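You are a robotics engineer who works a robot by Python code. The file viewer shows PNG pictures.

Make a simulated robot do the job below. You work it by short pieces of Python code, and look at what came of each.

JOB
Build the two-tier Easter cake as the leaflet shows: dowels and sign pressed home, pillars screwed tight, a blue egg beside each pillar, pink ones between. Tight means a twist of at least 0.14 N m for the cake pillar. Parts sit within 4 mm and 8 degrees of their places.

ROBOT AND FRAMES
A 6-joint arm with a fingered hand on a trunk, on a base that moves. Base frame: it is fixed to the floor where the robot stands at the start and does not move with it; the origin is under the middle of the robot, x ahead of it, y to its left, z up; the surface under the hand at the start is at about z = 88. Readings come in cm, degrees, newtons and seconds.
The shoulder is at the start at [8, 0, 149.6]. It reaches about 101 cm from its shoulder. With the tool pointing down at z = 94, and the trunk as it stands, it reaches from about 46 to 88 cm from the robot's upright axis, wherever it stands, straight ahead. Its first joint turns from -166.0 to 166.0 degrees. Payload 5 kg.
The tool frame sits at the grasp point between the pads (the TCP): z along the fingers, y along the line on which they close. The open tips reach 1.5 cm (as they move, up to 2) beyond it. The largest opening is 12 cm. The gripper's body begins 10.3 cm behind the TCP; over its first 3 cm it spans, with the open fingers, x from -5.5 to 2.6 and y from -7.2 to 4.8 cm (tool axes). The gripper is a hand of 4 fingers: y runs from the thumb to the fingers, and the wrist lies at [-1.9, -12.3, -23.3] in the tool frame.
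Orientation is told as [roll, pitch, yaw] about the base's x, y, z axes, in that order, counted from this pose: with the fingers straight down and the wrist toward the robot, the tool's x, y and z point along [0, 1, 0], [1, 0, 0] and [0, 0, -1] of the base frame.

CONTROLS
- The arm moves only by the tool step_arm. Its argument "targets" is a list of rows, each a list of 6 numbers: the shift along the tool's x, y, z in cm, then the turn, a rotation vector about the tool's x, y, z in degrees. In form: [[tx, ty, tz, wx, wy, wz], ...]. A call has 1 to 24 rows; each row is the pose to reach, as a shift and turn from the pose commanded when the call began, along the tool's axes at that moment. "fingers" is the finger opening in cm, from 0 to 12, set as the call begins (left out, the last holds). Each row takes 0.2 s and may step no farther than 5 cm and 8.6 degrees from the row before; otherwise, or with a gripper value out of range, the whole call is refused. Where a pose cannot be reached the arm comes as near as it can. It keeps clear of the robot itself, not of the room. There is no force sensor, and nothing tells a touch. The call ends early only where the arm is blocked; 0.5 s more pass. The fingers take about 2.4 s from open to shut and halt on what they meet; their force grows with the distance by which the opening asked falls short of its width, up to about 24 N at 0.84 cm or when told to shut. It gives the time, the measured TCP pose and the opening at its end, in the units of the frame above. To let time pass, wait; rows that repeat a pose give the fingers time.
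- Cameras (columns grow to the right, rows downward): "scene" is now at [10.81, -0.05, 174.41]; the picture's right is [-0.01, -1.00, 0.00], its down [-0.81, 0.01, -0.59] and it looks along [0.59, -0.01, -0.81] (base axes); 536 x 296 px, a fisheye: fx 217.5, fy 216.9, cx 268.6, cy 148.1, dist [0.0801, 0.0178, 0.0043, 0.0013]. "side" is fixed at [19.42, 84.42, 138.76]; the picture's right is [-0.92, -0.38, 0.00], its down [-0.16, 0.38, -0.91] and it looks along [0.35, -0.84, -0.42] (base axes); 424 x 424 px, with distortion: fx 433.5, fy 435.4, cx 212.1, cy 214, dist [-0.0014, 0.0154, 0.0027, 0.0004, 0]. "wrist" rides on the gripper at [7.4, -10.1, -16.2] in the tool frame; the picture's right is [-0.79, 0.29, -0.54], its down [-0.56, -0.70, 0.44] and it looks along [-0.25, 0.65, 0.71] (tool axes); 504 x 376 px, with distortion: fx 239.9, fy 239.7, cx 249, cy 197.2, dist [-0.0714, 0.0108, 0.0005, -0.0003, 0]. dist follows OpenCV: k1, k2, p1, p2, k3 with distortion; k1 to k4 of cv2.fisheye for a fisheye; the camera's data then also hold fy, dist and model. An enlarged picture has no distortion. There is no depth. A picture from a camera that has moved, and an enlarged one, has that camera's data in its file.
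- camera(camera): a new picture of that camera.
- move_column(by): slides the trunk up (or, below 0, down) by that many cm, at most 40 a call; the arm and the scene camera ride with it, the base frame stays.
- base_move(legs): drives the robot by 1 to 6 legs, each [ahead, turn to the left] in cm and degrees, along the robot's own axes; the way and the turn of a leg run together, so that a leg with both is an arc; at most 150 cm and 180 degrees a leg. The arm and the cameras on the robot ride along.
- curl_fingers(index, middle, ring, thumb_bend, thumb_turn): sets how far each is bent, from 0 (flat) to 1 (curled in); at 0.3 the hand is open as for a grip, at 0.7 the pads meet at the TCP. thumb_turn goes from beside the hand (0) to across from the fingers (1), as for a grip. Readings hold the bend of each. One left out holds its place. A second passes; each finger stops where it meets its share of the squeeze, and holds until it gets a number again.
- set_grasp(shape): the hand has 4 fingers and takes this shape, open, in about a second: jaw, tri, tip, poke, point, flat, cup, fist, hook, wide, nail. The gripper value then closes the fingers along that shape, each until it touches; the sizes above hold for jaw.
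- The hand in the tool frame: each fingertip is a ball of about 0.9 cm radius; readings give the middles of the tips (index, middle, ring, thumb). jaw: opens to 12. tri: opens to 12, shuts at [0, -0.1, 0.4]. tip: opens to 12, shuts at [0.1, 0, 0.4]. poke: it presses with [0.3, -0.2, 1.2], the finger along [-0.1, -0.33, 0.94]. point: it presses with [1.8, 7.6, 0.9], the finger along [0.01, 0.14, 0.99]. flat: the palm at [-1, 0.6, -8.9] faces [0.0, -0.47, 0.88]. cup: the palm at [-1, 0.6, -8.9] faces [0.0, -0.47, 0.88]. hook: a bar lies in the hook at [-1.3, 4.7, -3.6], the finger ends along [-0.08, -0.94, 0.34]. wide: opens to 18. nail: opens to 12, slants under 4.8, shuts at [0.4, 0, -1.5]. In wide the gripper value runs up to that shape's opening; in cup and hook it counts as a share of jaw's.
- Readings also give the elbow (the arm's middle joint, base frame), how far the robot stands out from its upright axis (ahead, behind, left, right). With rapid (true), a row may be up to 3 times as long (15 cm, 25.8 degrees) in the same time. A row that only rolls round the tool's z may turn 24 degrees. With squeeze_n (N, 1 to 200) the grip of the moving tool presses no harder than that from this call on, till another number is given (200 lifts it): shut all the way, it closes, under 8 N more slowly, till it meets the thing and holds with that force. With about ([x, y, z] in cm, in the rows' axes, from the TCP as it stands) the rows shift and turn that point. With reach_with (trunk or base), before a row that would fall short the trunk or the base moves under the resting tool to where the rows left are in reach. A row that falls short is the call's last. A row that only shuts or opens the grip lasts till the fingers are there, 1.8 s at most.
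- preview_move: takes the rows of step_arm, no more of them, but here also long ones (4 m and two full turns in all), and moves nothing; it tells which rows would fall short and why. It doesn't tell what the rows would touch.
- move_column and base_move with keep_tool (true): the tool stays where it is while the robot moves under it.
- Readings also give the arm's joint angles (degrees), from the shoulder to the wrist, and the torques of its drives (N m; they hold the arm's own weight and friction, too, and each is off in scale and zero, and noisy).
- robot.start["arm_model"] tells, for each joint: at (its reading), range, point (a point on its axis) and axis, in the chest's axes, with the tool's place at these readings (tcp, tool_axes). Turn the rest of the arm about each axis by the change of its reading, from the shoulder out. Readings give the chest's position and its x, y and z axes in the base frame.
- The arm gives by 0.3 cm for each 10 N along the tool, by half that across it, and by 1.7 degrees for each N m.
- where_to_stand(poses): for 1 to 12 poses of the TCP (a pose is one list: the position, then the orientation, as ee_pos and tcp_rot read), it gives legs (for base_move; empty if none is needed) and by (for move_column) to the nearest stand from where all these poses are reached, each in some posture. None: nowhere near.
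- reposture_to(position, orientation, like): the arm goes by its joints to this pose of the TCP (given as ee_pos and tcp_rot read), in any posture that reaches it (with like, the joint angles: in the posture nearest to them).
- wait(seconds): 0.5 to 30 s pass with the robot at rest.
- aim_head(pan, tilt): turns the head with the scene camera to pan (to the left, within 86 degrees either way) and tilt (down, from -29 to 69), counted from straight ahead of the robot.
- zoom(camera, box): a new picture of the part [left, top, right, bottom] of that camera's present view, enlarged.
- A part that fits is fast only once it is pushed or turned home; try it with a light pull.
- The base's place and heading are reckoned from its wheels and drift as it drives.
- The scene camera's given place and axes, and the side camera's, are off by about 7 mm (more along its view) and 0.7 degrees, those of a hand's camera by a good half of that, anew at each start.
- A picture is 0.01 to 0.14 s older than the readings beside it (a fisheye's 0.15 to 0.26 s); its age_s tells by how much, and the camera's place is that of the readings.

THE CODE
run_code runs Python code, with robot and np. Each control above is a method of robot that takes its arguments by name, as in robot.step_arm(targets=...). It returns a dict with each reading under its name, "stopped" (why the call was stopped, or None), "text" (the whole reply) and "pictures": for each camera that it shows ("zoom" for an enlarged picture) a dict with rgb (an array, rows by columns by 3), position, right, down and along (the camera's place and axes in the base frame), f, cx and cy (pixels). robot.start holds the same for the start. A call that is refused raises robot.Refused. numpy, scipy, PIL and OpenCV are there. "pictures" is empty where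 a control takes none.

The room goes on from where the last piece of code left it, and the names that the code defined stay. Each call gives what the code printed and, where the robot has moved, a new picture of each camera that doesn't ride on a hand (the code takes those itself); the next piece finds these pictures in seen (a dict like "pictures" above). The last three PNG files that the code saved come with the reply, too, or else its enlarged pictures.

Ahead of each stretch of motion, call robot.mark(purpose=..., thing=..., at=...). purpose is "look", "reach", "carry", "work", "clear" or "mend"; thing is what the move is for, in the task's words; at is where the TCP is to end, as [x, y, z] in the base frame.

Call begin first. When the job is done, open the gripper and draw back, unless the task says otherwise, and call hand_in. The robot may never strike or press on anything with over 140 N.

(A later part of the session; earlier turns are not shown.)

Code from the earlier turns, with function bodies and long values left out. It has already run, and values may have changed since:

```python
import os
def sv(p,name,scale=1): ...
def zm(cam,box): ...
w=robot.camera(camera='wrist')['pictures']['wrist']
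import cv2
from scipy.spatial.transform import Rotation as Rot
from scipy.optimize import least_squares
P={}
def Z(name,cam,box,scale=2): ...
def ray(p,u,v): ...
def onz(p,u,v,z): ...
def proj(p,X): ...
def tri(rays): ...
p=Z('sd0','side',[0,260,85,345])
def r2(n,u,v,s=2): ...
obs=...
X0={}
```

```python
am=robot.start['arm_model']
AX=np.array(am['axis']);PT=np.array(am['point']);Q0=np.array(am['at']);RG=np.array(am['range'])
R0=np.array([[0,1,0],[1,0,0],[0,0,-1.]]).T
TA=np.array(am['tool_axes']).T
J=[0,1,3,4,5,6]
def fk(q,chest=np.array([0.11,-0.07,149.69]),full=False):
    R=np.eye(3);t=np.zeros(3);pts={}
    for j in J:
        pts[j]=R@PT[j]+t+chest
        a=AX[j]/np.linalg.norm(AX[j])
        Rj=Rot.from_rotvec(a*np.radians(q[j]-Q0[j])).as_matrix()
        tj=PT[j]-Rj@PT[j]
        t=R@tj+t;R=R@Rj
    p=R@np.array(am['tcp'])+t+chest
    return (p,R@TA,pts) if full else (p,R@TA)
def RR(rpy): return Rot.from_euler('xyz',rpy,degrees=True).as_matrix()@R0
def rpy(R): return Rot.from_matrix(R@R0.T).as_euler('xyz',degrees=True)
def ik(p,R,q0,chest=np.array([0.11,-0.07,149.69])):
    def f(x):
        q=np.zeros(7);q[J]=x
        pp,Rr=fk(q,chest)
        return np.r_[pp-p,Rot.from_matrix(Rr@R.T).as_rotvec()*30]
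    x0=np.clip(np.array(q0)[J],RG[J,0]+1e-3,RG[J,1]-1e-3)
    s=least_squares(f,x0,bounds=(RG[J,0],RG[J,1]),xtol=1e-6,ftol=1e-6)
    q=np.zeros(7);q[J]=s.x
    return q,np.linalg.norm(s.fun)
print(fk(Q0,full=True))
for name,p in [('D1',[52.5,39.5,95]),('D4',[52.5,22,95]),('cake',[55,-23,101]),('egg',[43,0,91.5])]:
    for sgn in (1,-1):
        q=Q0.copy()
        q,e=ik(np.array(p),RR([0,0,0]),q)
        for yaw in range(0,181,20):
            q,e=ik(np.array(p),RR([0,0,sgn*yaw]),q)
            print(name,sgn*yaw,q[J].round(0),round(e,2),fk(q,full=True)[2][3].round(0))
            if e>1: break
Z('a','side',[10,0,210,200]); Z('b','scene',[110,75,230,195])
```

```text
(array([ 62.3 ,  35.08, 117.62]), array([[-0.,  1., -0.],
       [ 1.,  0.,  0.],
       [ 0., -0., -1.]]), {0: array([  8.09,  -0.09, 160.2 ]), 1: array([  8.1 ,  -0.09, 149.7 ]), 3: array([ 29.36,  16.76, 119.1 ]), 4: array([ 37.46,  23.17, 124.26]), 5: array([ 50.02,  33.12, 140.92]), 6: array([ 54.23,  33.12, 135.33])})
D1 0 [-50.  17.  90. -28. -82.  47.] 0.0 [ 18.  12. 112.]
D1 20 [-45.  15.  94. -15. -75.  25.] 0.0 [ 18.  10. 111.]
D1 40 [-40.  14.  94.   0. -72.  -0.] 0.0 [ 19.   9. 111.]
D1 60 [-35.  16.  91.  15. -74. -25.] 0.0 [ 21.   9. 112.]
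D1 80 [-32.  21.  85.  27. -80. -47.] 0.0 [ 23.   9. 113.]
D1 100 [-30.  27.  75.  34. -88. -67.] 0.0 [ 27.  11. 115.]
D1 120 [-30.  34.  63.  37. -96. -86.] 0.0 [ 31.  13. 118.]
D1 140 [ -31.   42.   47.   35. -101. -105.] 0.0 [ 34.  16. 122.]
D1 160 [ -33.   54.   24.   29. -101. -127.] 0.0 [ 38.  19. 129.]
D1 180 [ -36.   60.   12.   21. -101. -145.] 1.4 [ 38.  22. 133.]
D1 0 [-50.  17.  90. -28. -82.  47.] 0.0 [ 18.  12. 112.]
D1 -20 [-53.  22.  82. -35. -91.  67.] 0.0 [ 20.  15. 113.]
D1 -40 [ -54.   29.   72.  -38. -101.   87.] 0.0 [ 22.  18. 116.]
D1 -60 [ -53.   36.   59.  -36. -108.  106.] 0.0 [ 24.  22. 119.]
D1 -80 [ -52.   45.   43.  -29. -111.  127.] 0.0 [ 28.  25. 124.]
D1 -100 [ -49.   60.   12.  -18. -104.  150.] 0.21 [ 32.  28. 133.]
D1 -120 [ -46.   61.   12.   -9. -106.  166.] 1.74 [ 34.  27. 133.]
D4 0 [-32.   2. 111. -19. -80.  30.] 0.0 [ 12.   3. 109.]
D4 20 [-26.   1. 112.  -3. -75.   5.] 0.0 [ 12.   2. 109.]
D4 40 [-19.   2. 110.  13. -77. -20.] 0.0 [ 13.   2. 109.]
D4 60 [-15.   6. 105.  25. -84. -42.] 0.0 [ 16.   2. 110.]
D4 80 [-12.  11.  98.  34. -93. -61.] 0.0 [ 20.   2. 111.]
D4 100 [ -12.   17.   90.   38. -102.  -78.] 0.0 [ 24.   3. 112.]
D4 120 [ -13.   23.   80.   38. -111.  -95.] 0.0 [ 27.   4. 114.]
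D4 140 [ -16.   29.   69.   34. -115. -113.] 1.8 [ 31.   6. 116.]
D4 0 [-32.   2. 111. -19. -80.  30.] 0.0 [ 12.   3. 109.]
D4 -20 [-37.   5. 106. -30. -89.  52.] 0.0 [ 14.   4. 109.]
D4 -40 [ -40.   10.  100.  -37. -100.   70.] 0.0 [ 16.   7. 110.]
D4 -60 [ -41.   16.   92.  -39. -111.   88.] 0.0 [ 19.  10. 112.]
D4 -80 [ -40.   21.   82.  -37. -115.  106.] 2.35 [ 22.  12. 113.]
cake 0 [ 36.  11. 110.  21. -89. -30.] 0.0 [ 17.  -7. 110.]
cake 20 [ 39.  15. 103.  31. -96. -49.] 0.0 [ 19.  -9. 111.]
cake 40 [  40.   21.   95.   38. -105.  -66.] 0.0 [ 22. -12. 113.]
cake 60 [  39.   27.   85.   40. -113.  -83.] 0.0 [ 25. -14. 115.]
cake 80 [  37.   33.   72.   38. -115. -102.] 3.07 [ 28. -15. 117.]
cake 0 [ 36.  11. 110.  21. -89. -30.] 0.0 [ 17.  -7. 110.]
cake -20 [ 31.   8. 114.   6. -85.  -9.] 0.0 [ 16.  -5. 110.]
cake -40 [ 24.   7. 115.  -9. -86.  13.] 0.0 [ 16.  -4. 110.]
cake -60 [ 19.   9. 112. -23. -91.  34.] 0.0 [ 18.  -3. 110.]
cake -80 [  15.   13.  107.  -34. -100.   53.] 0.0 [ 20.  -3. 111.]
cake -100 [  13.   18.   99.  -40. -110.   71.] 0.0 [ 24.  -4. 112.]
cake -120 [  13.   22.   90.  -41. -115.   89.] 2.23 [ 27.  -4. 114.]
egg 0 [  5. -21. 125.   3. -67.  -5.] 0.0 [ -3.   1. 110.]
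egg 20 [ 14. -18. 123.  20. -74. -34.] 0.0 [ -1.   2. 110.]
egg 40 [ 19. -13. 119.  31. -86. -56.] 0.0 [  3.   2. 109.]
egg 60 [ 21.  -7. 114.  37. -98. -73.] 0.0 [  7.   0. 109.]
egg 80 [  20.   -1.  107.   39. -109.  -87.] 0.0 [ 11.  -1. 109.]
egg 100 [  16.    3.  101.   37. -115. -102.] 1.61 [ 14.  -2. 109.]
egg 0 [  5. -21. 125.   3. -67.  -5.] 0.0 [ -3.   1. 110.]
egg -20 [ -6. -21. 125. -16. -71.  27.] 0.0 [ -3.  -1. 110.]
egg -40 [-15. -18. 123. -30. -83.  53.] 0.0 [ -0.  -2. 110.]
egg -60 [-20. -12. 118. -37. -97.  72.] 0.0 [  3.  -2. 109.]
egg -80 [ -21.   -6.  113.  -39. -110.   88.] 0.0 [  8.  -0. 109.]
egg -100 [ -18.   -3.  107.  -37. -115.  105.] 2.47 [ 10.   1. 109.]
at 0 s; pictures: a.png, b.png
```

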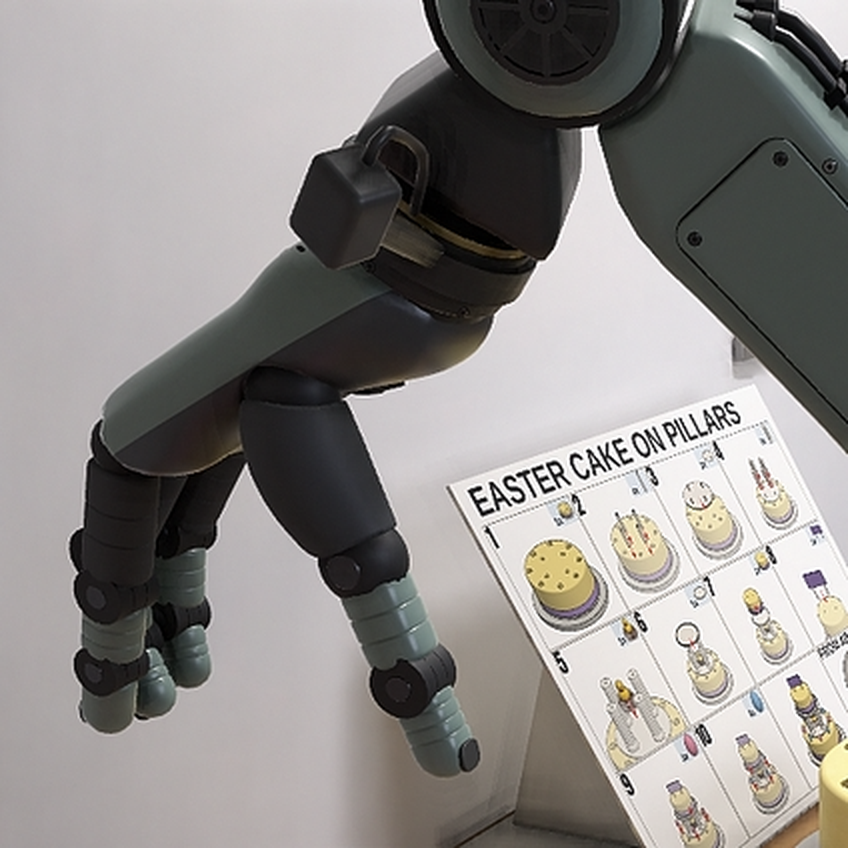

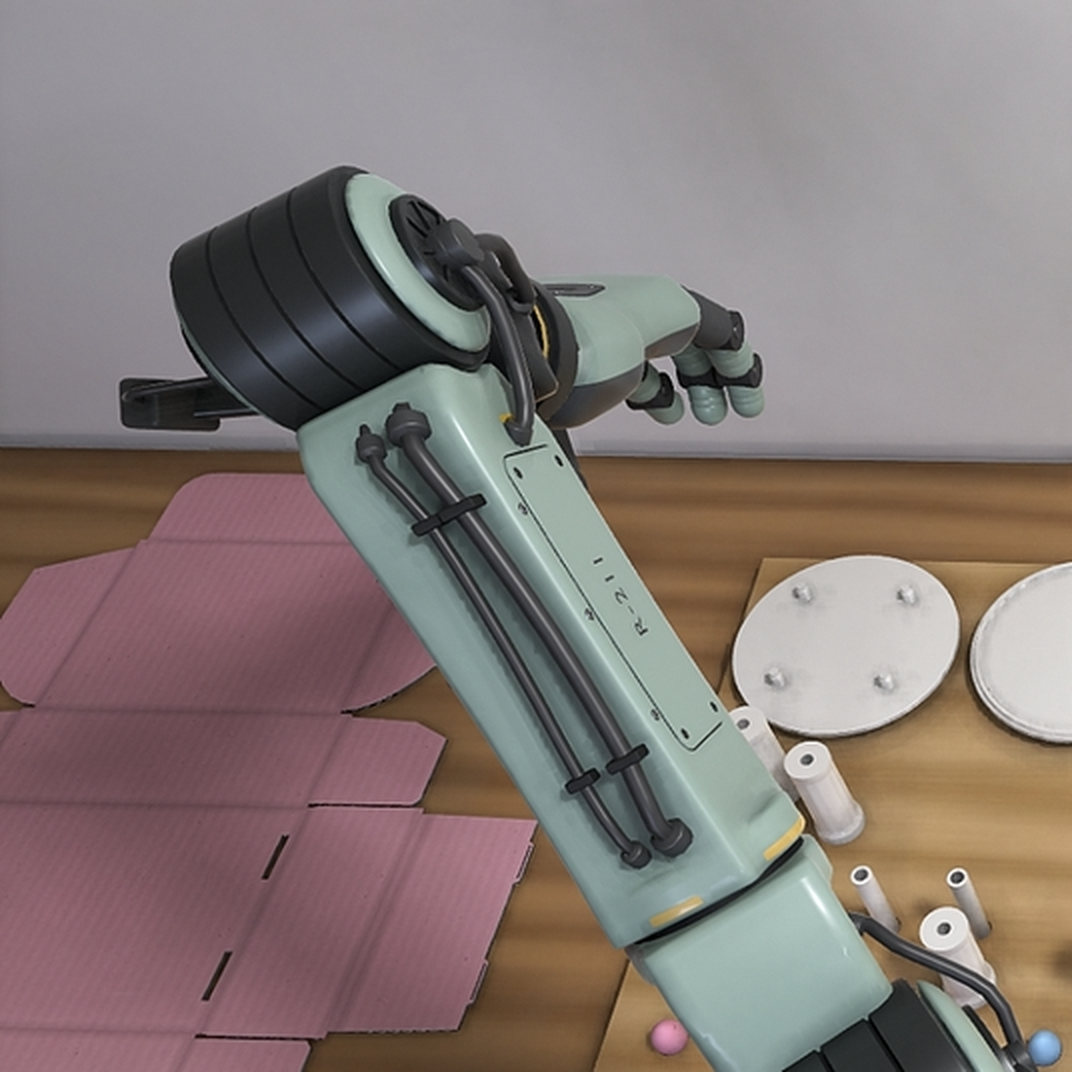

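```python
from scipy.ndimage import map_coordinates, gaussian_filter
CAL={'scene':np.zeros(6),'side':np.zeros(6),'wrist':np.zeros(6)}
def corr(p,d):
    R=np.stack([p['right0'],p['down0'],p['along0']],1)
    U,_,V=np.linalg.svd(R);R=U@V
    R2=R@Rot.from_rotvec(np.radians(d[3:])).as_matrix()
    q=dict(p);q['position']=p['position0']+R@d[:3]
    q['right'],q['down'],q['along']=R2.T
    return q
def prep(p,cam):
    p=dict(p);p['cam']=cam
    for k in ('position','right','down','along'): p[k+'0']=np.array(p[k],float)
    p['st']=ST[0]
    return corr(p,CAL[cam])
ST=[0]
RAW={}
def raw(cam):
    RAW[cam]=prep(robot.camera(camera=cam)['pictures'][cam],cam); return RAW[cam]
def rawproj(p,X):
    X=np.asarray(X,float)-p['position'];x=X@p['right']/(X@p['along']);y=X@p['down']/(X@p['along'])
    r=np.hypot(x,y);k=p['dist']
    if p['model']=='fisheye':
        t=np.arctan(r);s=t*(1+k[0]*t**2+k[1]*t**4+k[2]*t**6+k[3]*t**8)/max(r,1e-9);xd,yd=x*s,y*s
    else:
        s=1+k[0]*r**2+k[1]*r**4+k[4]*r**6
        xd=x*s+2*k[2]*x*y+k[3]*(r*r+2*x*x);yd=y*s+k[2]*(r*r+2*y*y)+2*k[3]*x*y
    return np.array([p['cx']+p['f']*xd,p['cy']+p['fy']*yd])
def look(cam,X,half,minpx=0):
    if cam not in RAW or RAW[cam]['st']!=ST[0]: raw(cam)
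    p=RAW[cam];c=rawproj(p,X);h=max(minpx,p['f']*half/np.linalg.norm(np.array(X)-p['position']))
    H,W=p['rgb'].shape[:2]
    hx=h*(504/376 if cam=='wrist' else 1)
    box=[int(max(0,c[0]-hx)),int(max(0,c[1]-h)),int(min(W,c[0]+hx+1)),int(min(H,c[1]+h+1))]
    if box[2]-box[0]<8 or box[3]-box[1]<8: return None
    return prep(zm(cam,box),cam)
def samp(img,p,Xs):
    uv=proj(p,Xs); return map_coordinates(img,[uv[...,1],uv[...,0]],order=1,mode='nearest')
def gray(p): return p['rgb'].astype(float).mean(2)
def circ(p,X,r,pol=1,w=0.45,it=3,ang=None,img=None,fixr=False):
    g=gaussian_filter(gray(p) if img is None else img,0.7);X=np.array(X,float)
    th=np.radians(np.arange(0,360,5.) if ang is None else ang)
    for i in range(it):
        ww=w if i==0 else w*0.6
        rs=np.linspace(max(0.02,r-ww),r+ww,61)
        D=np.stack([np.cos(th),np.sin(th),0*th],1)
        v=samp(g,p,X+D[:,None]*rs[None,:,None])
        dv=gaussian_filter(np.gradient(v,axis=1),(0,1.5))*pol
        k=dv.argmax(1);wt=np.clip(dv.max(1),0,None)
        pts=X[:2]+D[:,:2]*rs[k][:,None]; wt=np.clip(wt/(np.median(wt)+1e-9),0,1)
        s=least_squares(lambda a:wt*(np.linalg.norm(pts-a[:2],axis=1)-(r if fixr else a[2])),[X[0],X[1],r],loss='cauchy',f_scale=0.02)
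        X[:2]=s.x[:2]
        if not fixr:r=s.x[2]
    return X,r,np.median(np.abs(s.fun))
def draw(p,circles=(),pts=(),lines=(),scale=2):
    im=cv2.resize(p['rgb'],None,fx=scale,fy=scale,interpolation=cv2.INTER_CUBIC).copy()
    th=np.linspace(0,2*np.pi,61)
    S=lambda X:np.round(((proj(p,X)+.5)*scale-.5)*16).astype(np.int32)
    for c in circles:
        X,r=c[:2];col=c[2] if len(c)>2 else (255,0,0)
        cv2.polylines(im,[S(np.array(X)+r*np.stack([np.cos(th),np.sin(th),0*th],1))],True,col,1,cv2.LINE_AA,4)
    for X in pts: cv2.circle(im,tuple(int(a) for a in S(X)),40,(0,255,0),1,cv2.LINE_AA,4)
    for L in lines: cv2.polylines(im,[S(np.array(L,float))],False,(0,255,255),1,cv2.LINE_AA,4)
    return im
def mont(ims,name,cols=4,size=250):
    rows=-(-len(ims)//cols);M=np.zeros((rows*size,cols*size,3),np.uint8)
    for i,im in enumerate(ims):
        s=size/max(im.shape[:2]);im=cv2.resize(im,None,fx=s,fy=s,interpolation=cv2.INTER_AREA if s<1 else cv2.INTER_CUBIC)[:size,:size]
        M[i//cols*size:i//cols*size+im.shape[0],i%cols*size:i%cols*size+im.shape[1]]=im
    sv(M,name)
def crop(im,p,X,hpx,scale=2):
    c=((proj(p,X)+.5)*scale).astype(int);h=int(hpx*scale)
    im=cv2.copyMakeBorder(im,h,h,h,h,cv2.BORDER_CONSTANT)
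    c=np.clip(c,0,[im.shape[1]-2*h,im.shape[0]-2*h])
    return im[c[1]:c[1]+2*h,c[0]:c[0]+2*h]
camof={'s1':'side','s2':'side','sd0':'side','tray':'scene','cake':'scene','w0':'wrist','w1':'wrist'}
obs['D3'].append(('s2',262,723,2.4)); 
egd={'E_f':((514,161),(773,122)),'E_fr':((730,235),(773,122)),}
E_scene={'E_f':(514,161),'E_fr':(730,235),'E_r':(853,417),'E_nr':(801,610),'E_n':(589,691),'E_nl':(353,600),'E_l':(246,404),'E_fl':(317,227)}
E_side={'E_f':(548,151),'E_fr':(642,120),'E_r':(773,122),'E_nr':(874,154),'E_n':(887,203),'E_nl':(793,239),'E_l':(646,238),'E_fl':(545,200)}
for k in E_scene:
    obs[k]=[('cake',*E_scene[k],2),('s2',*E_side[k],2.4)]; X0[k]=tri([r2(*a) for a in obs[k]])[0]
obs['D3']=obs['D3'][:2]
RAD={'D':0.38,'P':0.35,'h':0.23,'H':0.63,'E':0.88}
OBS=[];ims=[]
for k,o in obs.items():
    if k[0]=='S': continue
    for n,u,v,s in o:
        cam=camof[n];G=onz(P[n],(u+.5)/s-.5,(v+.5)/s-.5,X0[k][2])
        p=look(cam,G,2,minpx={'scene':40,'side':32,'wrist':30}[cam])
        X,r,e=circ(p,G,RAD[k[0]],w=0.2)
        OBS.append(dict(k=k,p=p,uv=proj(p,X),sig=0.01))
        print(k,cam,X,round(r,3),round(e,3))
        ims.append(crop(draw(p,[(X,r)]),p,X,p['f']*1.5/np.linalg.norm(X-p['position'])))
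mont(ims,'m.png',8,130)
```

```text
D1 side [52.56 39.57 97.12] 0.381 0.004
D1 wrist [52.53 39.46 97.12] 0.371 0.004
D2 side [52.36 34.18 97.19] 0.379 0.004
D2 wrist [52.36 34.1  97.19] 0.368 0.0
D3 side [53.17 27.1  96.  ] 0.391 0.004
D3 scene [52.6  27.12 96.  ] 0.371 0.01
D4 side [52.97 21.61 96.1 ] 0.388 0.004
D4 scene [52.31 21.64 96.1 ] 0.372 0.007
P1 side [63.22 35.75 96.74] 0.392 0.004
P1 scene [62.39 35.68 96.74] 0.345 0.023
P1 wrist [62.03 36.99 96.74] 0.381 0.003
P2 side [60.6 31.3 96.8] 0.391 0.004
P2 scene [59.77 31.33 96.8 ] 0.363 0.012
P2 wrist [59.44 32.55 96.8 ] 0.38 0.004
P3 side [49.19 21.65 97.1 ] 0.389 0.004
P3 scene [48.66 21.64 97.1 ] 0.375 0.007
P4 side [49.14 12.15 97.24] 0.384 0.004
P4 scene [48.49 12.2  97.24] 0.366 0.011
h1 side [69.09  4.13 95.4 ] 0.304 0.01
h1 scene [67.63  4.88 95.4 ] 0.283 0.01
h1 wrist [67.66  5.79 95.4 ] 0.281 0.007
h2 side [68.88 -0.88 95.48] 0.302 0.009
h2 scene [67.34 -0.12 95.48] 0.29 0.009
h2 wrist [67.47  0.85 95.48] 0.279 0.007
H_fl side [ 59.34 -20.    96.9 ] 0.651 0.01
H_fl scene [ 57.99 -19.48  96.9 ] 0.632 0.008
H_fr side [ 59.17 -27.28  96.93] 0.648 0.01
H_fr scene [ 57.73 -26.6   96.93] 0.631 0.007
H_nl side [ 51.99 -19.68  96.94] 0.652 0.009
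H_nl scene [ 50.86 -19.22  96.94] 0.636 0.007
H_nr side [ 51.79 -26.83  97.02] 0.653 0.011
H_nr scene [ 50.59 -26.32  97.02] 0.63 0.008
E_f scene [ 63.   -23.25  96.85] 0.855 0.008
E_f side [ 64.6  -23.97  96.85] 0.877 0.013
E_fr scene [ 60.18 -29.27  96.95] 0.853 0.011
E_fr side [ 61.75 -29.97  96.95] 0.873 0.008
E_r scene [ 53.95 -31.59  97.  ] 0.858 0.008
E_r side [ 55.37 -32.31  97.  ] 0.873 0.013
E_nr scene [ 47.87 -28.8   97.06] 0.858 0.009
E_nr side [ 49.06 -29.29  97.06] 0.872 0.01
E_n scene [ 45.59 -22.58  97.  ] 0.857 0.007
E_n side [ 46.63 -23.06  97.  ] 0.871 0.012
E_nl scene [ 48.36 -16.55  96.95] 0.855 0.007
E_nl side [ 49.39 -16.91  96.95] 0.87 0.008
E_l scene [ 54.6  -14.25  96.85] 0.86 0.007
E_l side [ 55.82 -14.71  96.85] 0.872 0.011
E_fl scene [ 60.69 -17.03  96.81] 0.86 0.008
E_fl side [ 62.13 -17.62  96.81] 0.874 0.008
at 0 s; pictures: m.png
```

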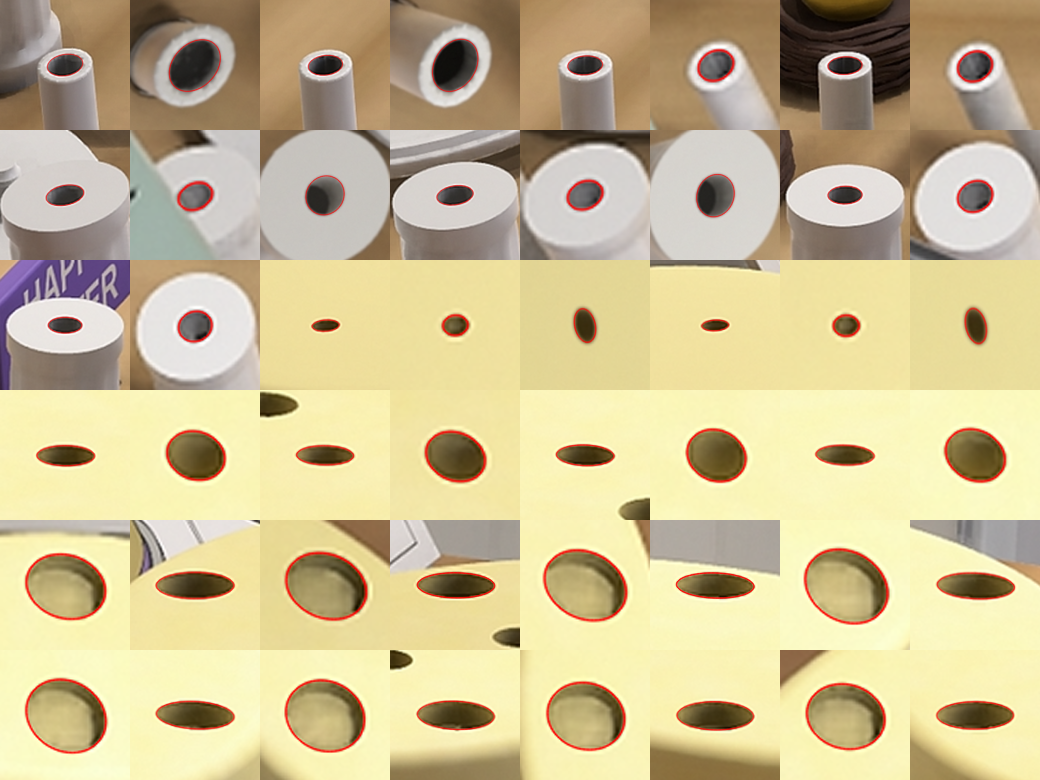

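```python
LM=dict(X0)
GROUP=lambda k:{'D':'D','P':'P','h':'h','H':'C','E':'C','S':'S'}.get(k[0]) if '@' not in k else None
STN={}
def BA(verbose=True):
    ks=sorted({o['k'] for o in OBS});gs=sorted({GROUP(k) for k in ks}-{None})
    sts=sorted({(o['p']['cam'],o['p']['st']) for o in OBS if o['p']['cam']!='side'})
    cams=['scene','side','wrist']
    x0=np.r_[np.concatenate([CAL[c] for c in cams]),np.concatenate([LM[k] for k in ks]),[np.mean([LM[k][2] for k in ks if GROUP(k)==g]) for g in gs],np.zeros(6*len(sts))]
    nk=18+3*len(ks);ng=nk+len(gs)
    ki=np.array([ks.index(o['k']) for o in OBS]);ci=np.array([cams.index(o['p']['cam']) for o in OBS])
    si=np.array([sts.index((o['p']['cam'],o['p']['st'])) if o['p']['cam']!='side' else len(sts) for o in OBS])
    Rn=np.array([np.stack([o['p']['right0'],o['p']['down0'],o['p']['along0']],1) for o in OBS]);U,_,V=np.linalg.svd(Rn);Rn=U@V
    Tn=np.array([o['p']['position0'] for o in OBS])
    xy=np.array([[(o['uv'][0]-o['p']['cx'])/o['p']['f'],(o['uv'][1]-o['p']['cy'])/o['p']['f']] for o in OBS])
    sg=np.array([o['sig'] for o in OBS])
    def res(x):
        C=x[:18].reshape(3,6);L=x[18:nk].reshape(-1,3);S=np.vstack([x[ng:].reshape(-1,6),np.zeros(6)])
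        d=C[ci]+S[si]
        R=Rn@Rot.from_rotvec(np.radians(d[:,3:])).as_matrix();T=Tn+np.einsum('nij,nj->ni',Rn,d[:,:3])
        Y=np.einsum('nji,nj->ni',R,L[ki]-T)
        return Y[:,:2]-xy*Y[:,2:]
    def f(x):
        C=x[:18].reshape(3,6);L=x[18:nk].reshape(-1,3);S=x[ng:].reshape(-1,6)
        r=[(res(x)/sg[:,None]).ravel(),(C/np.array([[.45,.45,.7,.45,.45,.45]]*2+[[.25,.25,.4,.25,.25,.25]])).ravel(),(S/np.array([.05,.05,.05,.07,.07,.07])).ravel()]
        r.append([(L[i,2]-x[nk+gs.index(GROUP(k))])/0.015 for i,k in enumerate(ks) if GROUP(k)])
        r.append([(L[i]-FIX[k][0])[j]/FIX[k][1] for i,k in enumerate(ks) if k in FIX for j in range(3)])
        return np.concatenate(r)
    s=least_squares(f,x0,loss='soft_l1',f_scale=3,x_scale=0.1)
    x=s.x;cov=np.linalg.pinv(s.jac.T@s.jac);sd=np.sqrt(np.diag(cov))
    for i,c in enumerate(cams): CAL[c]=x[6*i:6*i+6].copy();print(c,CAL[c],sd[6*i:6*i+6])
    for i,k in enumerate(ks):
        LM[k]=x[18+3*i:21+3*i].copy()
        if verbose: print(k,LM[k],sd[18+3*i:21+3*i],np.round(np.abs(res(x)[ki==i]).max(),3))
    for i,t in enumerate(sts): STN[t]=x[ng+6*i:ng+6*i+6].copy()
    print('rms',np.sqrt((res(x)**2).mean()).round(4),'station max',np.abs(x[ng:].reshape(-1,6)).max(0))
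    RAW.clear()
FIX={}
BA()
```

```text
scene [-0.36  0.06 -0.7   0.21 -0.47 -0.39] [0.38 0.33 0.49 0.18 0.15 0.16]
side [-0.09  0.14  0.33 -0.26  0.19  0.05] [0.28 0.28 0.43 0.05 0.17 0.09]
wrist [ 0.09  0.04  0.12  0.03  0.06 -0.06] [0.21 0.22 0.31 0.21 0.14 0.17]
D1 [52.65 39.23 96.41] [0.28 0.23 0.41] 0.001
D2 [52.48 33.75 96.41] [0.28 0.24 0.41] 0.002
D3 [52.32 28.27 96.41] [0.29 0.25 0.41] 0.008
D4 [52.15 22.79 96.41] [0.29 0.27 0.41] 0.005
E_f [ 63.58 -22.33  96.76] [0.38 0.54 0.41] 0.001
E_fl [ 61.17 -16.07  96.76] [0.36 0.5  0.41] 0.004
E_fr [ 60.85 -28.48  96.75] [0.39 0.59 0.41] 0.003
E_l [ 55.02 -13.34  96.76] [0.34 0.47 0.41] 0.013
E_n [ 46.03 -21.88  96.76] [0.34 0.53 0.41] 0.001
E_nl [ 48.76 -15.74  96.76] [0.33 0.49 0.41] 0.002
E_nr [ 48.44 -28.16  96.75] [0.36 0.58 0.41] 0.004
E_r [ 54.59 -30.89  96.76] [0.37 0.6  0.41] 0.002
H_fl [ 58.5  -18.6   96.77] [0.36 0.51 0.41] 0.007
H_fr [ 58.32 -25.8   96.76] [0.37 0.57 0.41] 0.008
H_nl [ 51.31 -18.41  96.76] [0.34 0.51 0.41] 0.003
H_nr [ 51.13 -25.61  96.76] [0.36 0.56 0.41] 0.011
P1 [61.97 36.91 97.34] [0.32 0.24 0.41] 0.011
P2 [59.43 32.54 97.34] [0.31 0.24 0.41] 0.01
P3 [48.49 22.76 97.34] [0.28 0.26 0.4 ] 0.0
P4 [48.48 13.28 97.34] [0.29 0.31 0.4 ] 0.003
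h1 [67.6   6.08 95.87] [0.36 0.36 0.42] 0.007
h2 [67.45  1.07 95.85] [0.37 0.39 0.42] 0.01
rms 0.0043 station max [0.   0.   0.   0.   0.01 0.01]
at 0 s; pictures: none, as the robot has not moved
```

```python
for n in list(P):
    if n in camof: P[n]=prep(P[n],camof[n])
def T2(*o): return tri([r2(*a) for a in o])
for k in ['S_fl','S_fr','S_nl','S_nr']:
    X,e=T2(*obs[k]);LM[k]=X;print(k,X,np.round(e,2))
print('tray corner nr',T2(('tray',948,869,2),('s2',893,541,2.4)))
print('tray corner fl',T2(('tray',206,205,2),('w0',573,13,2)))
ims=[]
for k in ['D1','D2']:
    p=look('wrist',LM[k],2,30);X,r,e=circ(p,LM[k],0.6,pol=-1,w=0.12);print(k,X,r,e)
for k in ['P1','P2']:
    p=look('wrist',LM[k],2,30);X,r,e=circ(p,LM[k],1.35,pol=-1,w=0.2);print(k,X,r,e)
zt=89.9
p=look('side',[52.5,36.5,93],5.5);p1=p
sv(draw(p,[([*LM['D1'][:2],zt],0.7),([*LM['D2'][:2],zt],0.7),(LM['D1'],0.6),(LM['D2'],0.6)]),'a.png')
p=look('side',[60.5,34.5,93.5],5.5);p2=p
sv(draw(p,[([*LM['P1'][:2],zt],1.55),([*LM['P2'][:2],zt],1.55),(LM['P1'],1.35)]),'b.png')
p=look('side',[55,8,93],8);p3=p
sv(draw(p),'c.png')
```

```text
S_fl [76.5  37.85 92.4 ] [0.08 0.17 0.14]
S_fr [76.29 30.69 92.45] [0.06 0.11 0.09]
S_nl [69.23 38.15 92.5 ] [0.03 0.1  0.09]
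S_nr [69.05 30.97 92.43] [0.05 0.09 0.07]
tray corner nr (array([39.97, -2.26, 89.84]), [np.float64(0.0866961113109434), np.float64(0.08669611131095215)])
tray corner fl (array([81.16, 42.38, 89.76]), [np.float64(0.08029803724173401), np.float64(0.08029803724169508)])
D1 [52.64 39.23 96.41] 0.5902597117516225 0.004342628456532993
D2 [52.48 33.75 96.41] 0.5903376144592933 0.004660265352772808
P1 [61.96 36.92 97.34] 1.3236760202731839 0.0031927868181441535
P2 [59.43 32.55 97.34] 1.321336662763367 0.003854207342429694
at 0 s; pictures: a.png, b.png, c.png
```

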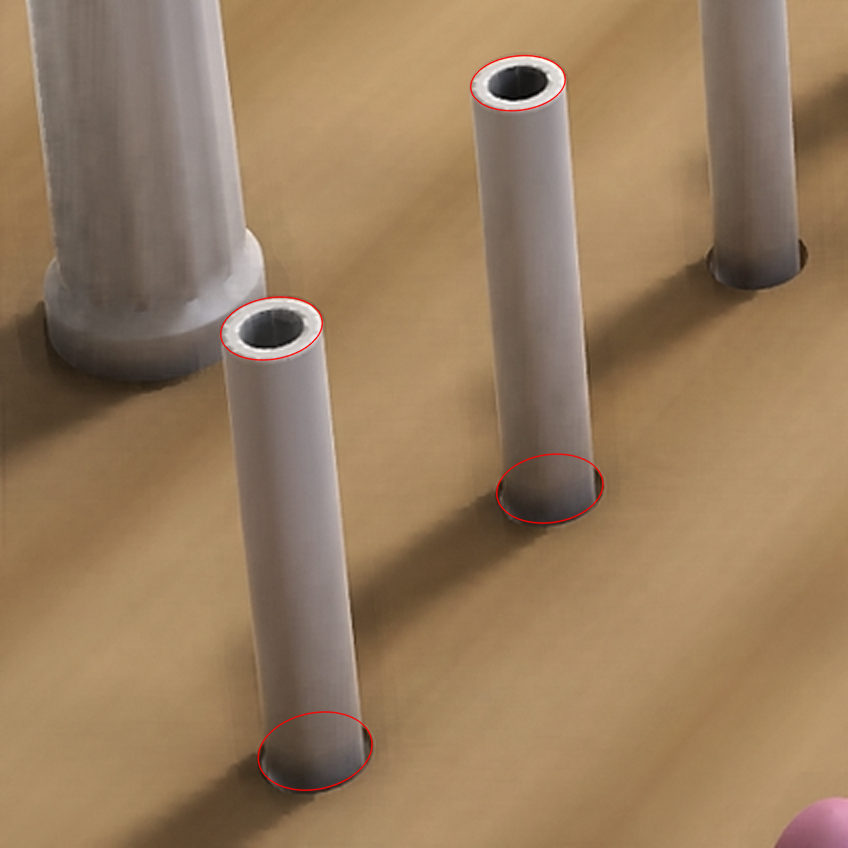

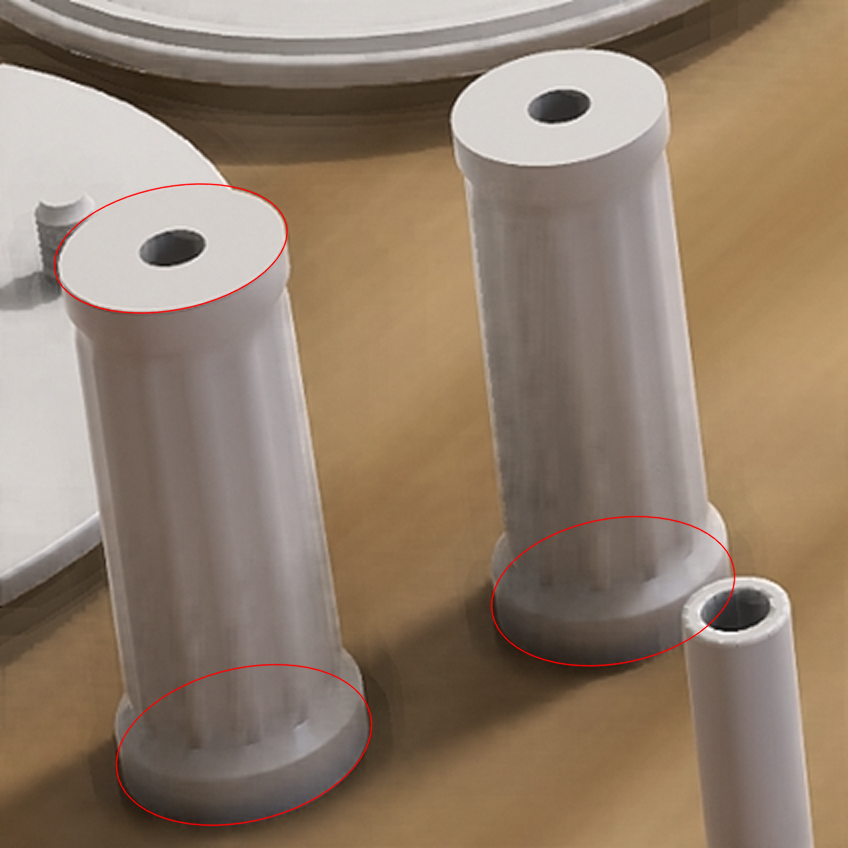

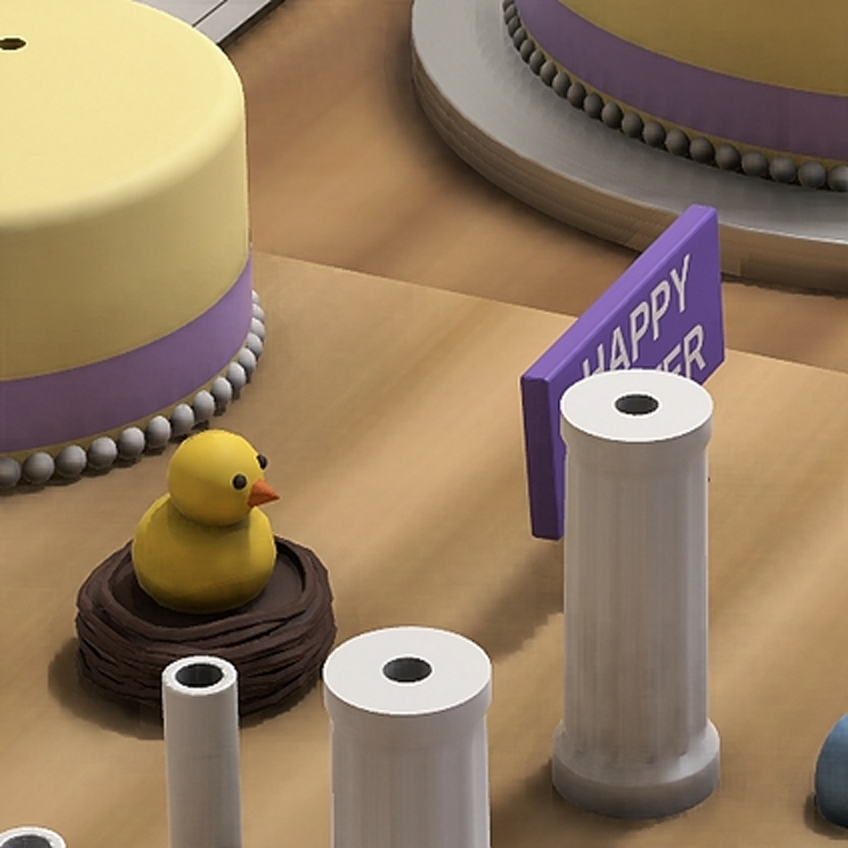

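```python
from scipy.spatial.transform import Slerp
CMD={'p':np.array([62.24,35.16,117.53]),'R':RR([0,0,0])}
LAST={'r':robot.start}
LOG=[]
def upd(r,quiet=False):
    LAST['r']=r;ST[0]+=1
    dp=np.array(r['ee_pos'])-CMD['p'];dr=np.degrees(Rot.from_matrix(RR(r['tcp_rot'])@CMD['R'].T).as_rotvec())
    LOG.append((r['clock'],dp,dr,r['joint angles'],r['joint torques'],CMD['p'].copy(),CMD['R'].copy()))
    if not quiet: print('t',r['clock'],'ee',r['ee_pos'],r['tcp_rot'],'d',dp,dr,'w',r['gripper_width'],'STOP '+str(r['stopped']) if r['stopped'] else '')
    return r
def asR(o): return o if np.shape(o)==(3,3) else RR(o)
def plan(wps,v=4.5,w=8.0,blend=4.0,ramp=1.5,start=None):
    p0,Rs=start or (CMD['p'],CMD['R'])
    Ps=[np.array(p0,float)];Rl=[Rs];sp=[]
    for wp in wps:
        Ps.append(np.array(wp[0],float));Rl.append(Rl[-1] if len(wp)<2 or wp[1] is None else asR(wp[1]));sp.append(wp[2] if len(wp)>2 else v)
    n=len(Ps)-1
    def at(i,t): return Ps[i]+(Ps[i+1]-Ps[i])*t, Rot.from_rotvec(Rot.from_matrix(Rl[i+1]@Rl[i].T).as_rotvec()*t).as_matrix()@Rl[i]
    L=[max(np.linalg.norm(Ps[i+1]-Ps[i]),1e-6) for i in range(n)]
    bl=[0]+[min(blend,0.5*L[i],0.5*L[i+1]) for i in range(n-1)]+[0]
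    S=[]
    for i in range(n):
        for t in np.linspace(bl[i]/L[i],1-bl[i+1]/L[i],30): S.append((*at(i,t),sp[i]))
        if i<n-1:
            a,Ra=at(i,1-bl[i+1]/L[i]);c,Rc=at(i+1,bl[i+1]/L[i+1]);b,Rb=Ps[i+1],Rl[i+1]
            va=Rot.from_matrix(Ra@Rb.T).as_rotvec();vc=Rot.from_matrix(Rc@Rb.T).as_rotvec()
            for t in np.linspace(0,1,20)[1:-1]: S.append(((1-t)**2*a+2*t*(1-t)*b+t*t*c,Rot.from_rotvec((1-t)**2*va+t*t*vc).as_matrix()@Rb,sp[i]*(1-t)+sp[i+1]*t))
    pp=np.array([s[0] for s in S]);rr=Rot.from_matrix(np.array([s[1] for s in S]));vv=np.array([s[2] for s in S])
    d=np.maximum(np.linalg.norm(np.diff(pp,axis=0),axis=1)/vv[1:],np.degrees((rr[1:]*rr[:-1].inv()).magnitude())/w)+1e-9
    s=np.r_[0,np.cumsum(d)];T=s[-1]
    N=max(1,int(np.ceil(T+min(ramp,T)-1e-3)));ra=min(ramp,N/2)
    tt=np.arange(1,N+1.);vm=T/(N-ra)
    u=np.where(tt<ra,vm*tt**2/(2*ra),np.where(tt>N-ra,T-vm*(N-tt)**2/(2*ra),vm*(tt-ra/2)));u=np.clip(u,0,T)
    sl=Slerp(s,rr)
    return [(np.array([np.interp(x,s,pp[:,j]) for j in range(3)]),sl(x).as_matrix()) for x in u]
def rows(poses):
    return [[*(CMD['R'].T@(p-CMD['p'])).round(4).tolist(),*np.degrees(Rot.from_matrix(CMD['R'].T@R).as_rotvec()).round(4).tolist()] for p,R in poses]
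def run(poses,quiet=False,**kw):
    while poses:
        ch,poses=poses[:24],poses[24:]
        r=robot.step_arm(targets=rows(ch),**kw);kw.pop('fingers',None)
        CMD['p'],CMD['R']=ch[-1][0].copy(),ch[-1][1].copy()
        upd(r,quiet)
        if r['stopped']: print(r['text']);raise RuntimeError('stopped')
    return r
def go(wps,v=4.5,w=8.0,blend=4.0,ramp=1.5,**kw): return run(plan(wps,v,w,blend,ramp),**kw)
def grip(f,n=1,**kw): return run([(CMD['p'],CMD['R'])]*n,fingers=f,**kw)
def mark(purpose,thing,at): robot.mark(purpose=purpose,thing=thing,at=[float(round(a,1)) for a in at])
def tips(): return np.array(LAST['r']['fingertips'])
def check(poses):
    q=np.array(LAST['r']['joint angles']);ch=np.array(LAST['r']['chest position']);worst=0;qs=[]
    for p,R in poses:
        q,e=ik(p,R,q,ch);worst=max(worst,e);qs.append(q)
    qs=np.array(qs);print('rows',len(poses),'ikerr',round(worst,2),'margin',np.minimum(qs-RG[:,0],RG[:,1]-qs)[:,J].min(0).round(0),'end',q[J].round(0))
mark('reach','dowel',[52.65,39.2,95])
r=upd(robot.set_grasp(shape='tri'));print(r['text'])
```

```text
t 0.9 ee [62.22, 35.21, 117.46] [0.0, 0.0, 0.0] d [-0.02  0.05 -0.07] [0. 0. 0.] w 11.85 
clock: 0.9
ee_pos: [62.22, 35.21, 117.46]
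tcp_rot: [0.0, 0.0, 0.0]
gripper_width: 11.85
shape: tri
bend: [0.31, 0.3, 0.94, 0.3, 0.97]
fingertips: [[1.1, 6.85, 0.39], [-1.13, 6.9, 0.53], [-3.23, -0.91, -6.33], [-0.04, -6.97, 0.12]]
joint angles: [-38.4, 36.1, 0.0, 100.0, -22.7, -104.4, 26.4]
joint torques: [-0.49, 26.1, 0.34, 8.37, -0.53, 1.19, -0.05]
elbow: [29.39, 16.87, 119.16]
trunk travel left (down, up): [-77.5, 6.5]
robot x, y, heading: [0.2, 0.44, 0.1]
stands out: [71.4, 29.6, 44.3, 33.8]
chest position: [0.1, -0.07, 149.69]
chest axes: [[1.0, 0.0, 0.0], [0.0, 1.0, -0.0001], [0.0, 0.0001, 1.0]]
head pan, tilt: [-0.6, 53.9]
at 1 s; pictures: scene, side
```

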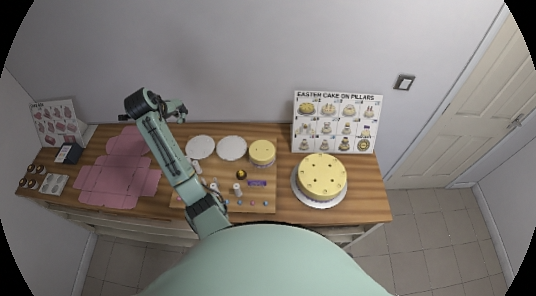

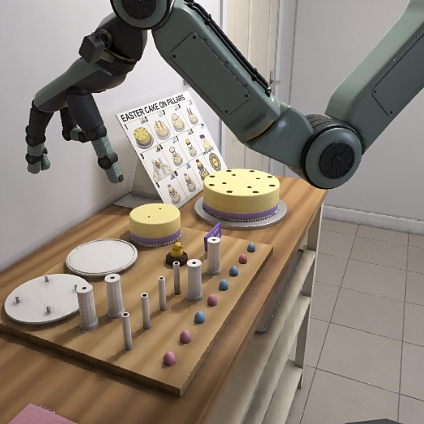

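```python
mark('reach','dowel',[52.65,39.2,94.9])
ps=plan([([52.65,39.23,106],[0,0,30]),([52.65,39.23,100],None,2.5)]);check(ps)
r=run(ps,fingers=3.2);print(tips(),r['bend'],r['chest position'])
sv(raw('wrist'),'w.png',2)
sv(look('side',CMD['p']+[0,0,3],11),'a.png',2)
```

```text
rows 8 ikerr 0.0 margin [122.  82.  41. 142.  12. 147.] end [-42.  16. 101.  -7. -80.  11.]
t 3.0 ee [52.55, 39.35, 99.86] [0.0, 0.0, 30.2] d [-0.1   0.12 -0.14] [0.  0.  0.2] w 3.23 
[[ 1.06  2.42  0.38]
 [-1.17  2.37  0.45]
 [-3.26 -0.83 -6.55]
 [ 0.04 -2.52  0.31]] [0.6, 0.6, 0.95, 0.59, 1.0] [0.09, -0.08, 149.69]
at 3 s; pictures: scene, side, w.png, a.png
```

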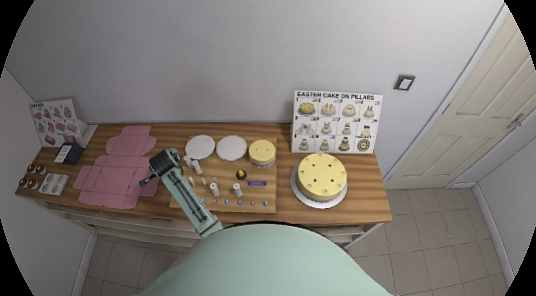

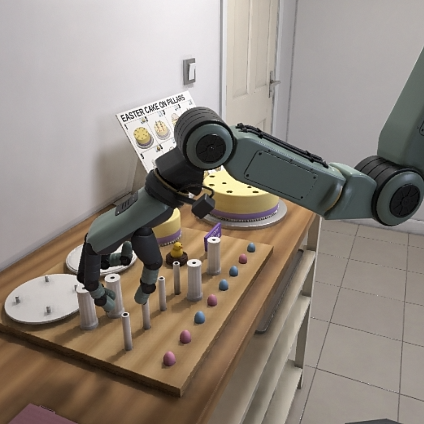

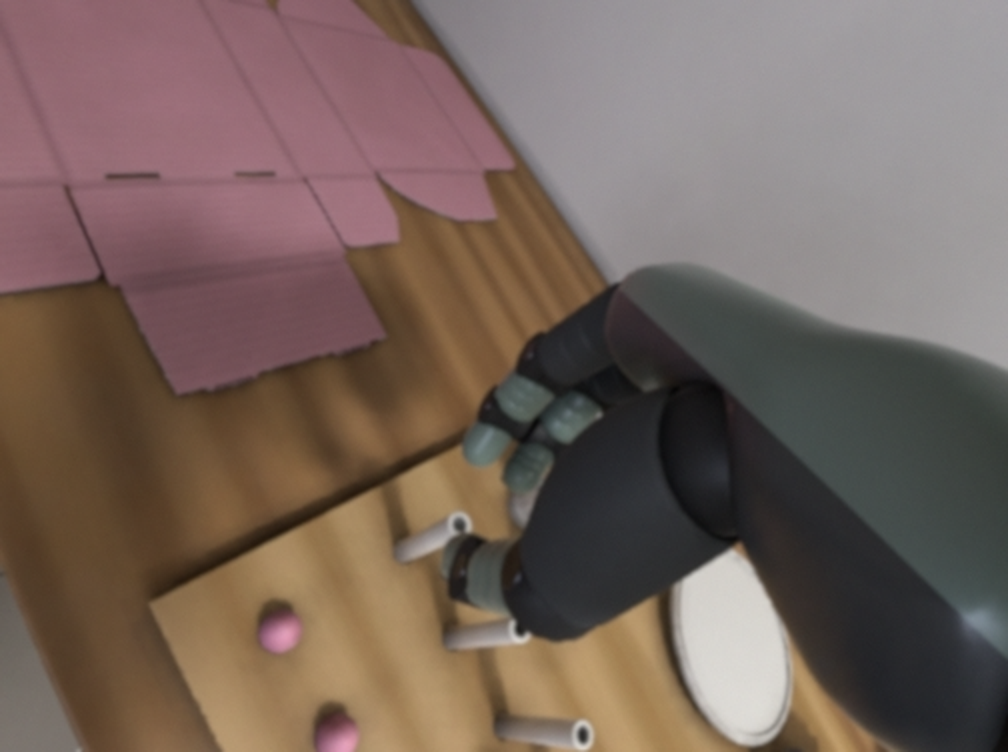

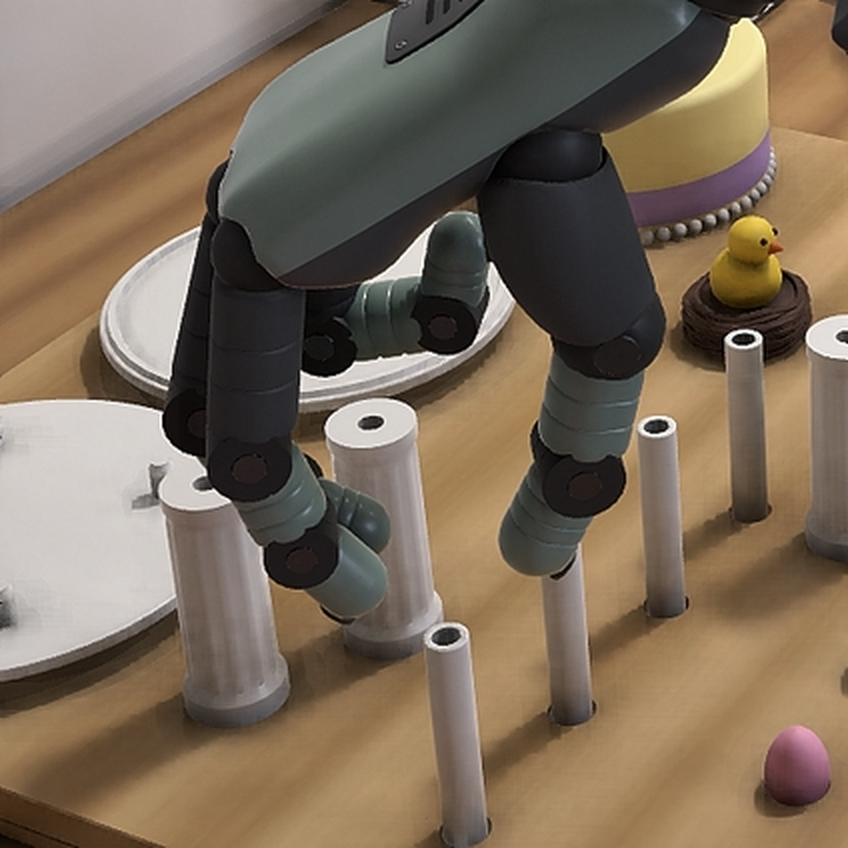

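```python
def addobs(keys,cam,w=0.25,keep=True,ims=None,ang=None):
    out=[]
    for k in keys:
        p=look(cam,LM[k],2,minpx={'scene':40,'side':32,'wrist':30}[cam])
        if p is None: print(k,'out of view');continue
        uv=proj(p,LM[k])
        if not(15<uv[0]<p['rgb'].shape[1]-15 and 15<uv[1]<p['rgb'].shape[0]-15): print(k,'out of view');continue
        X,r,e=circ(p,LM[k],RAD[k[0]],w=w,ang=ang)
        ok=e<0.02 and abs(r-RAD[k[0]])<0.04
        print(k,cam,'d',(X-LM[k])[:2],round(r,3),round(e,3),'' if ok else 'BAD')
        if ok and keep: OBS.append(dict(k=k,p=p,uv=proj(p,X),sig=0.01))
        if ims is not None: ims.append(crop(draw(p,[(X,r)]),p,X,p['f']*1.5/np.linalg.norm(X-p['position'])))
RAD['h']=0.29;RAD['E']=0.865;RAD['H']=0.64
def tcp(): return np.array(LAST['r']['ee_pos']),RR(LAST['r']['tcp_rot'])
def tipsW():
    p,R=tcp();return p+tips()@R.T
def ballring(p,X,r,n=60):
    d=np.array(X)-p['position'];d/=np.linalg.norm(d);a=p['right']-d*(p['right']@d);a/=np.linalg.norm(a);b=np.cross(d,a)
    th=np.linspace(0,2*np.pi,n+1);return np.array(X)+r*(np.outer(np.cos(th),a)+np.outer(np.sin(th),b))
ims=[];addobs(['D1','D2','D3'],'wrist',ims=ims,w=0.3);mont(ims,'m.png',4,200)
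for cam,n in (('side','a.png'),('wrist','b.png')):
    p=look(cam,CMD['p']+[0,0,-1],4.5)
    sv(draw(p,[(LM['D1'],0.6)],lines=[ballring(p,t,0.9) for t in tipsW()[[0,1,3]]]),n)
```

```text
D1 wrist d [-0.23 -0.4 ] 0.381 0.003 
D2 wrist d [0.12 0.19] 0.46 0.048 BAD
D3 wrist d [-0.07 -0.11] 0.436 0.075 BAD
at 3 s; pictures: m.png, a.png, b.png
```

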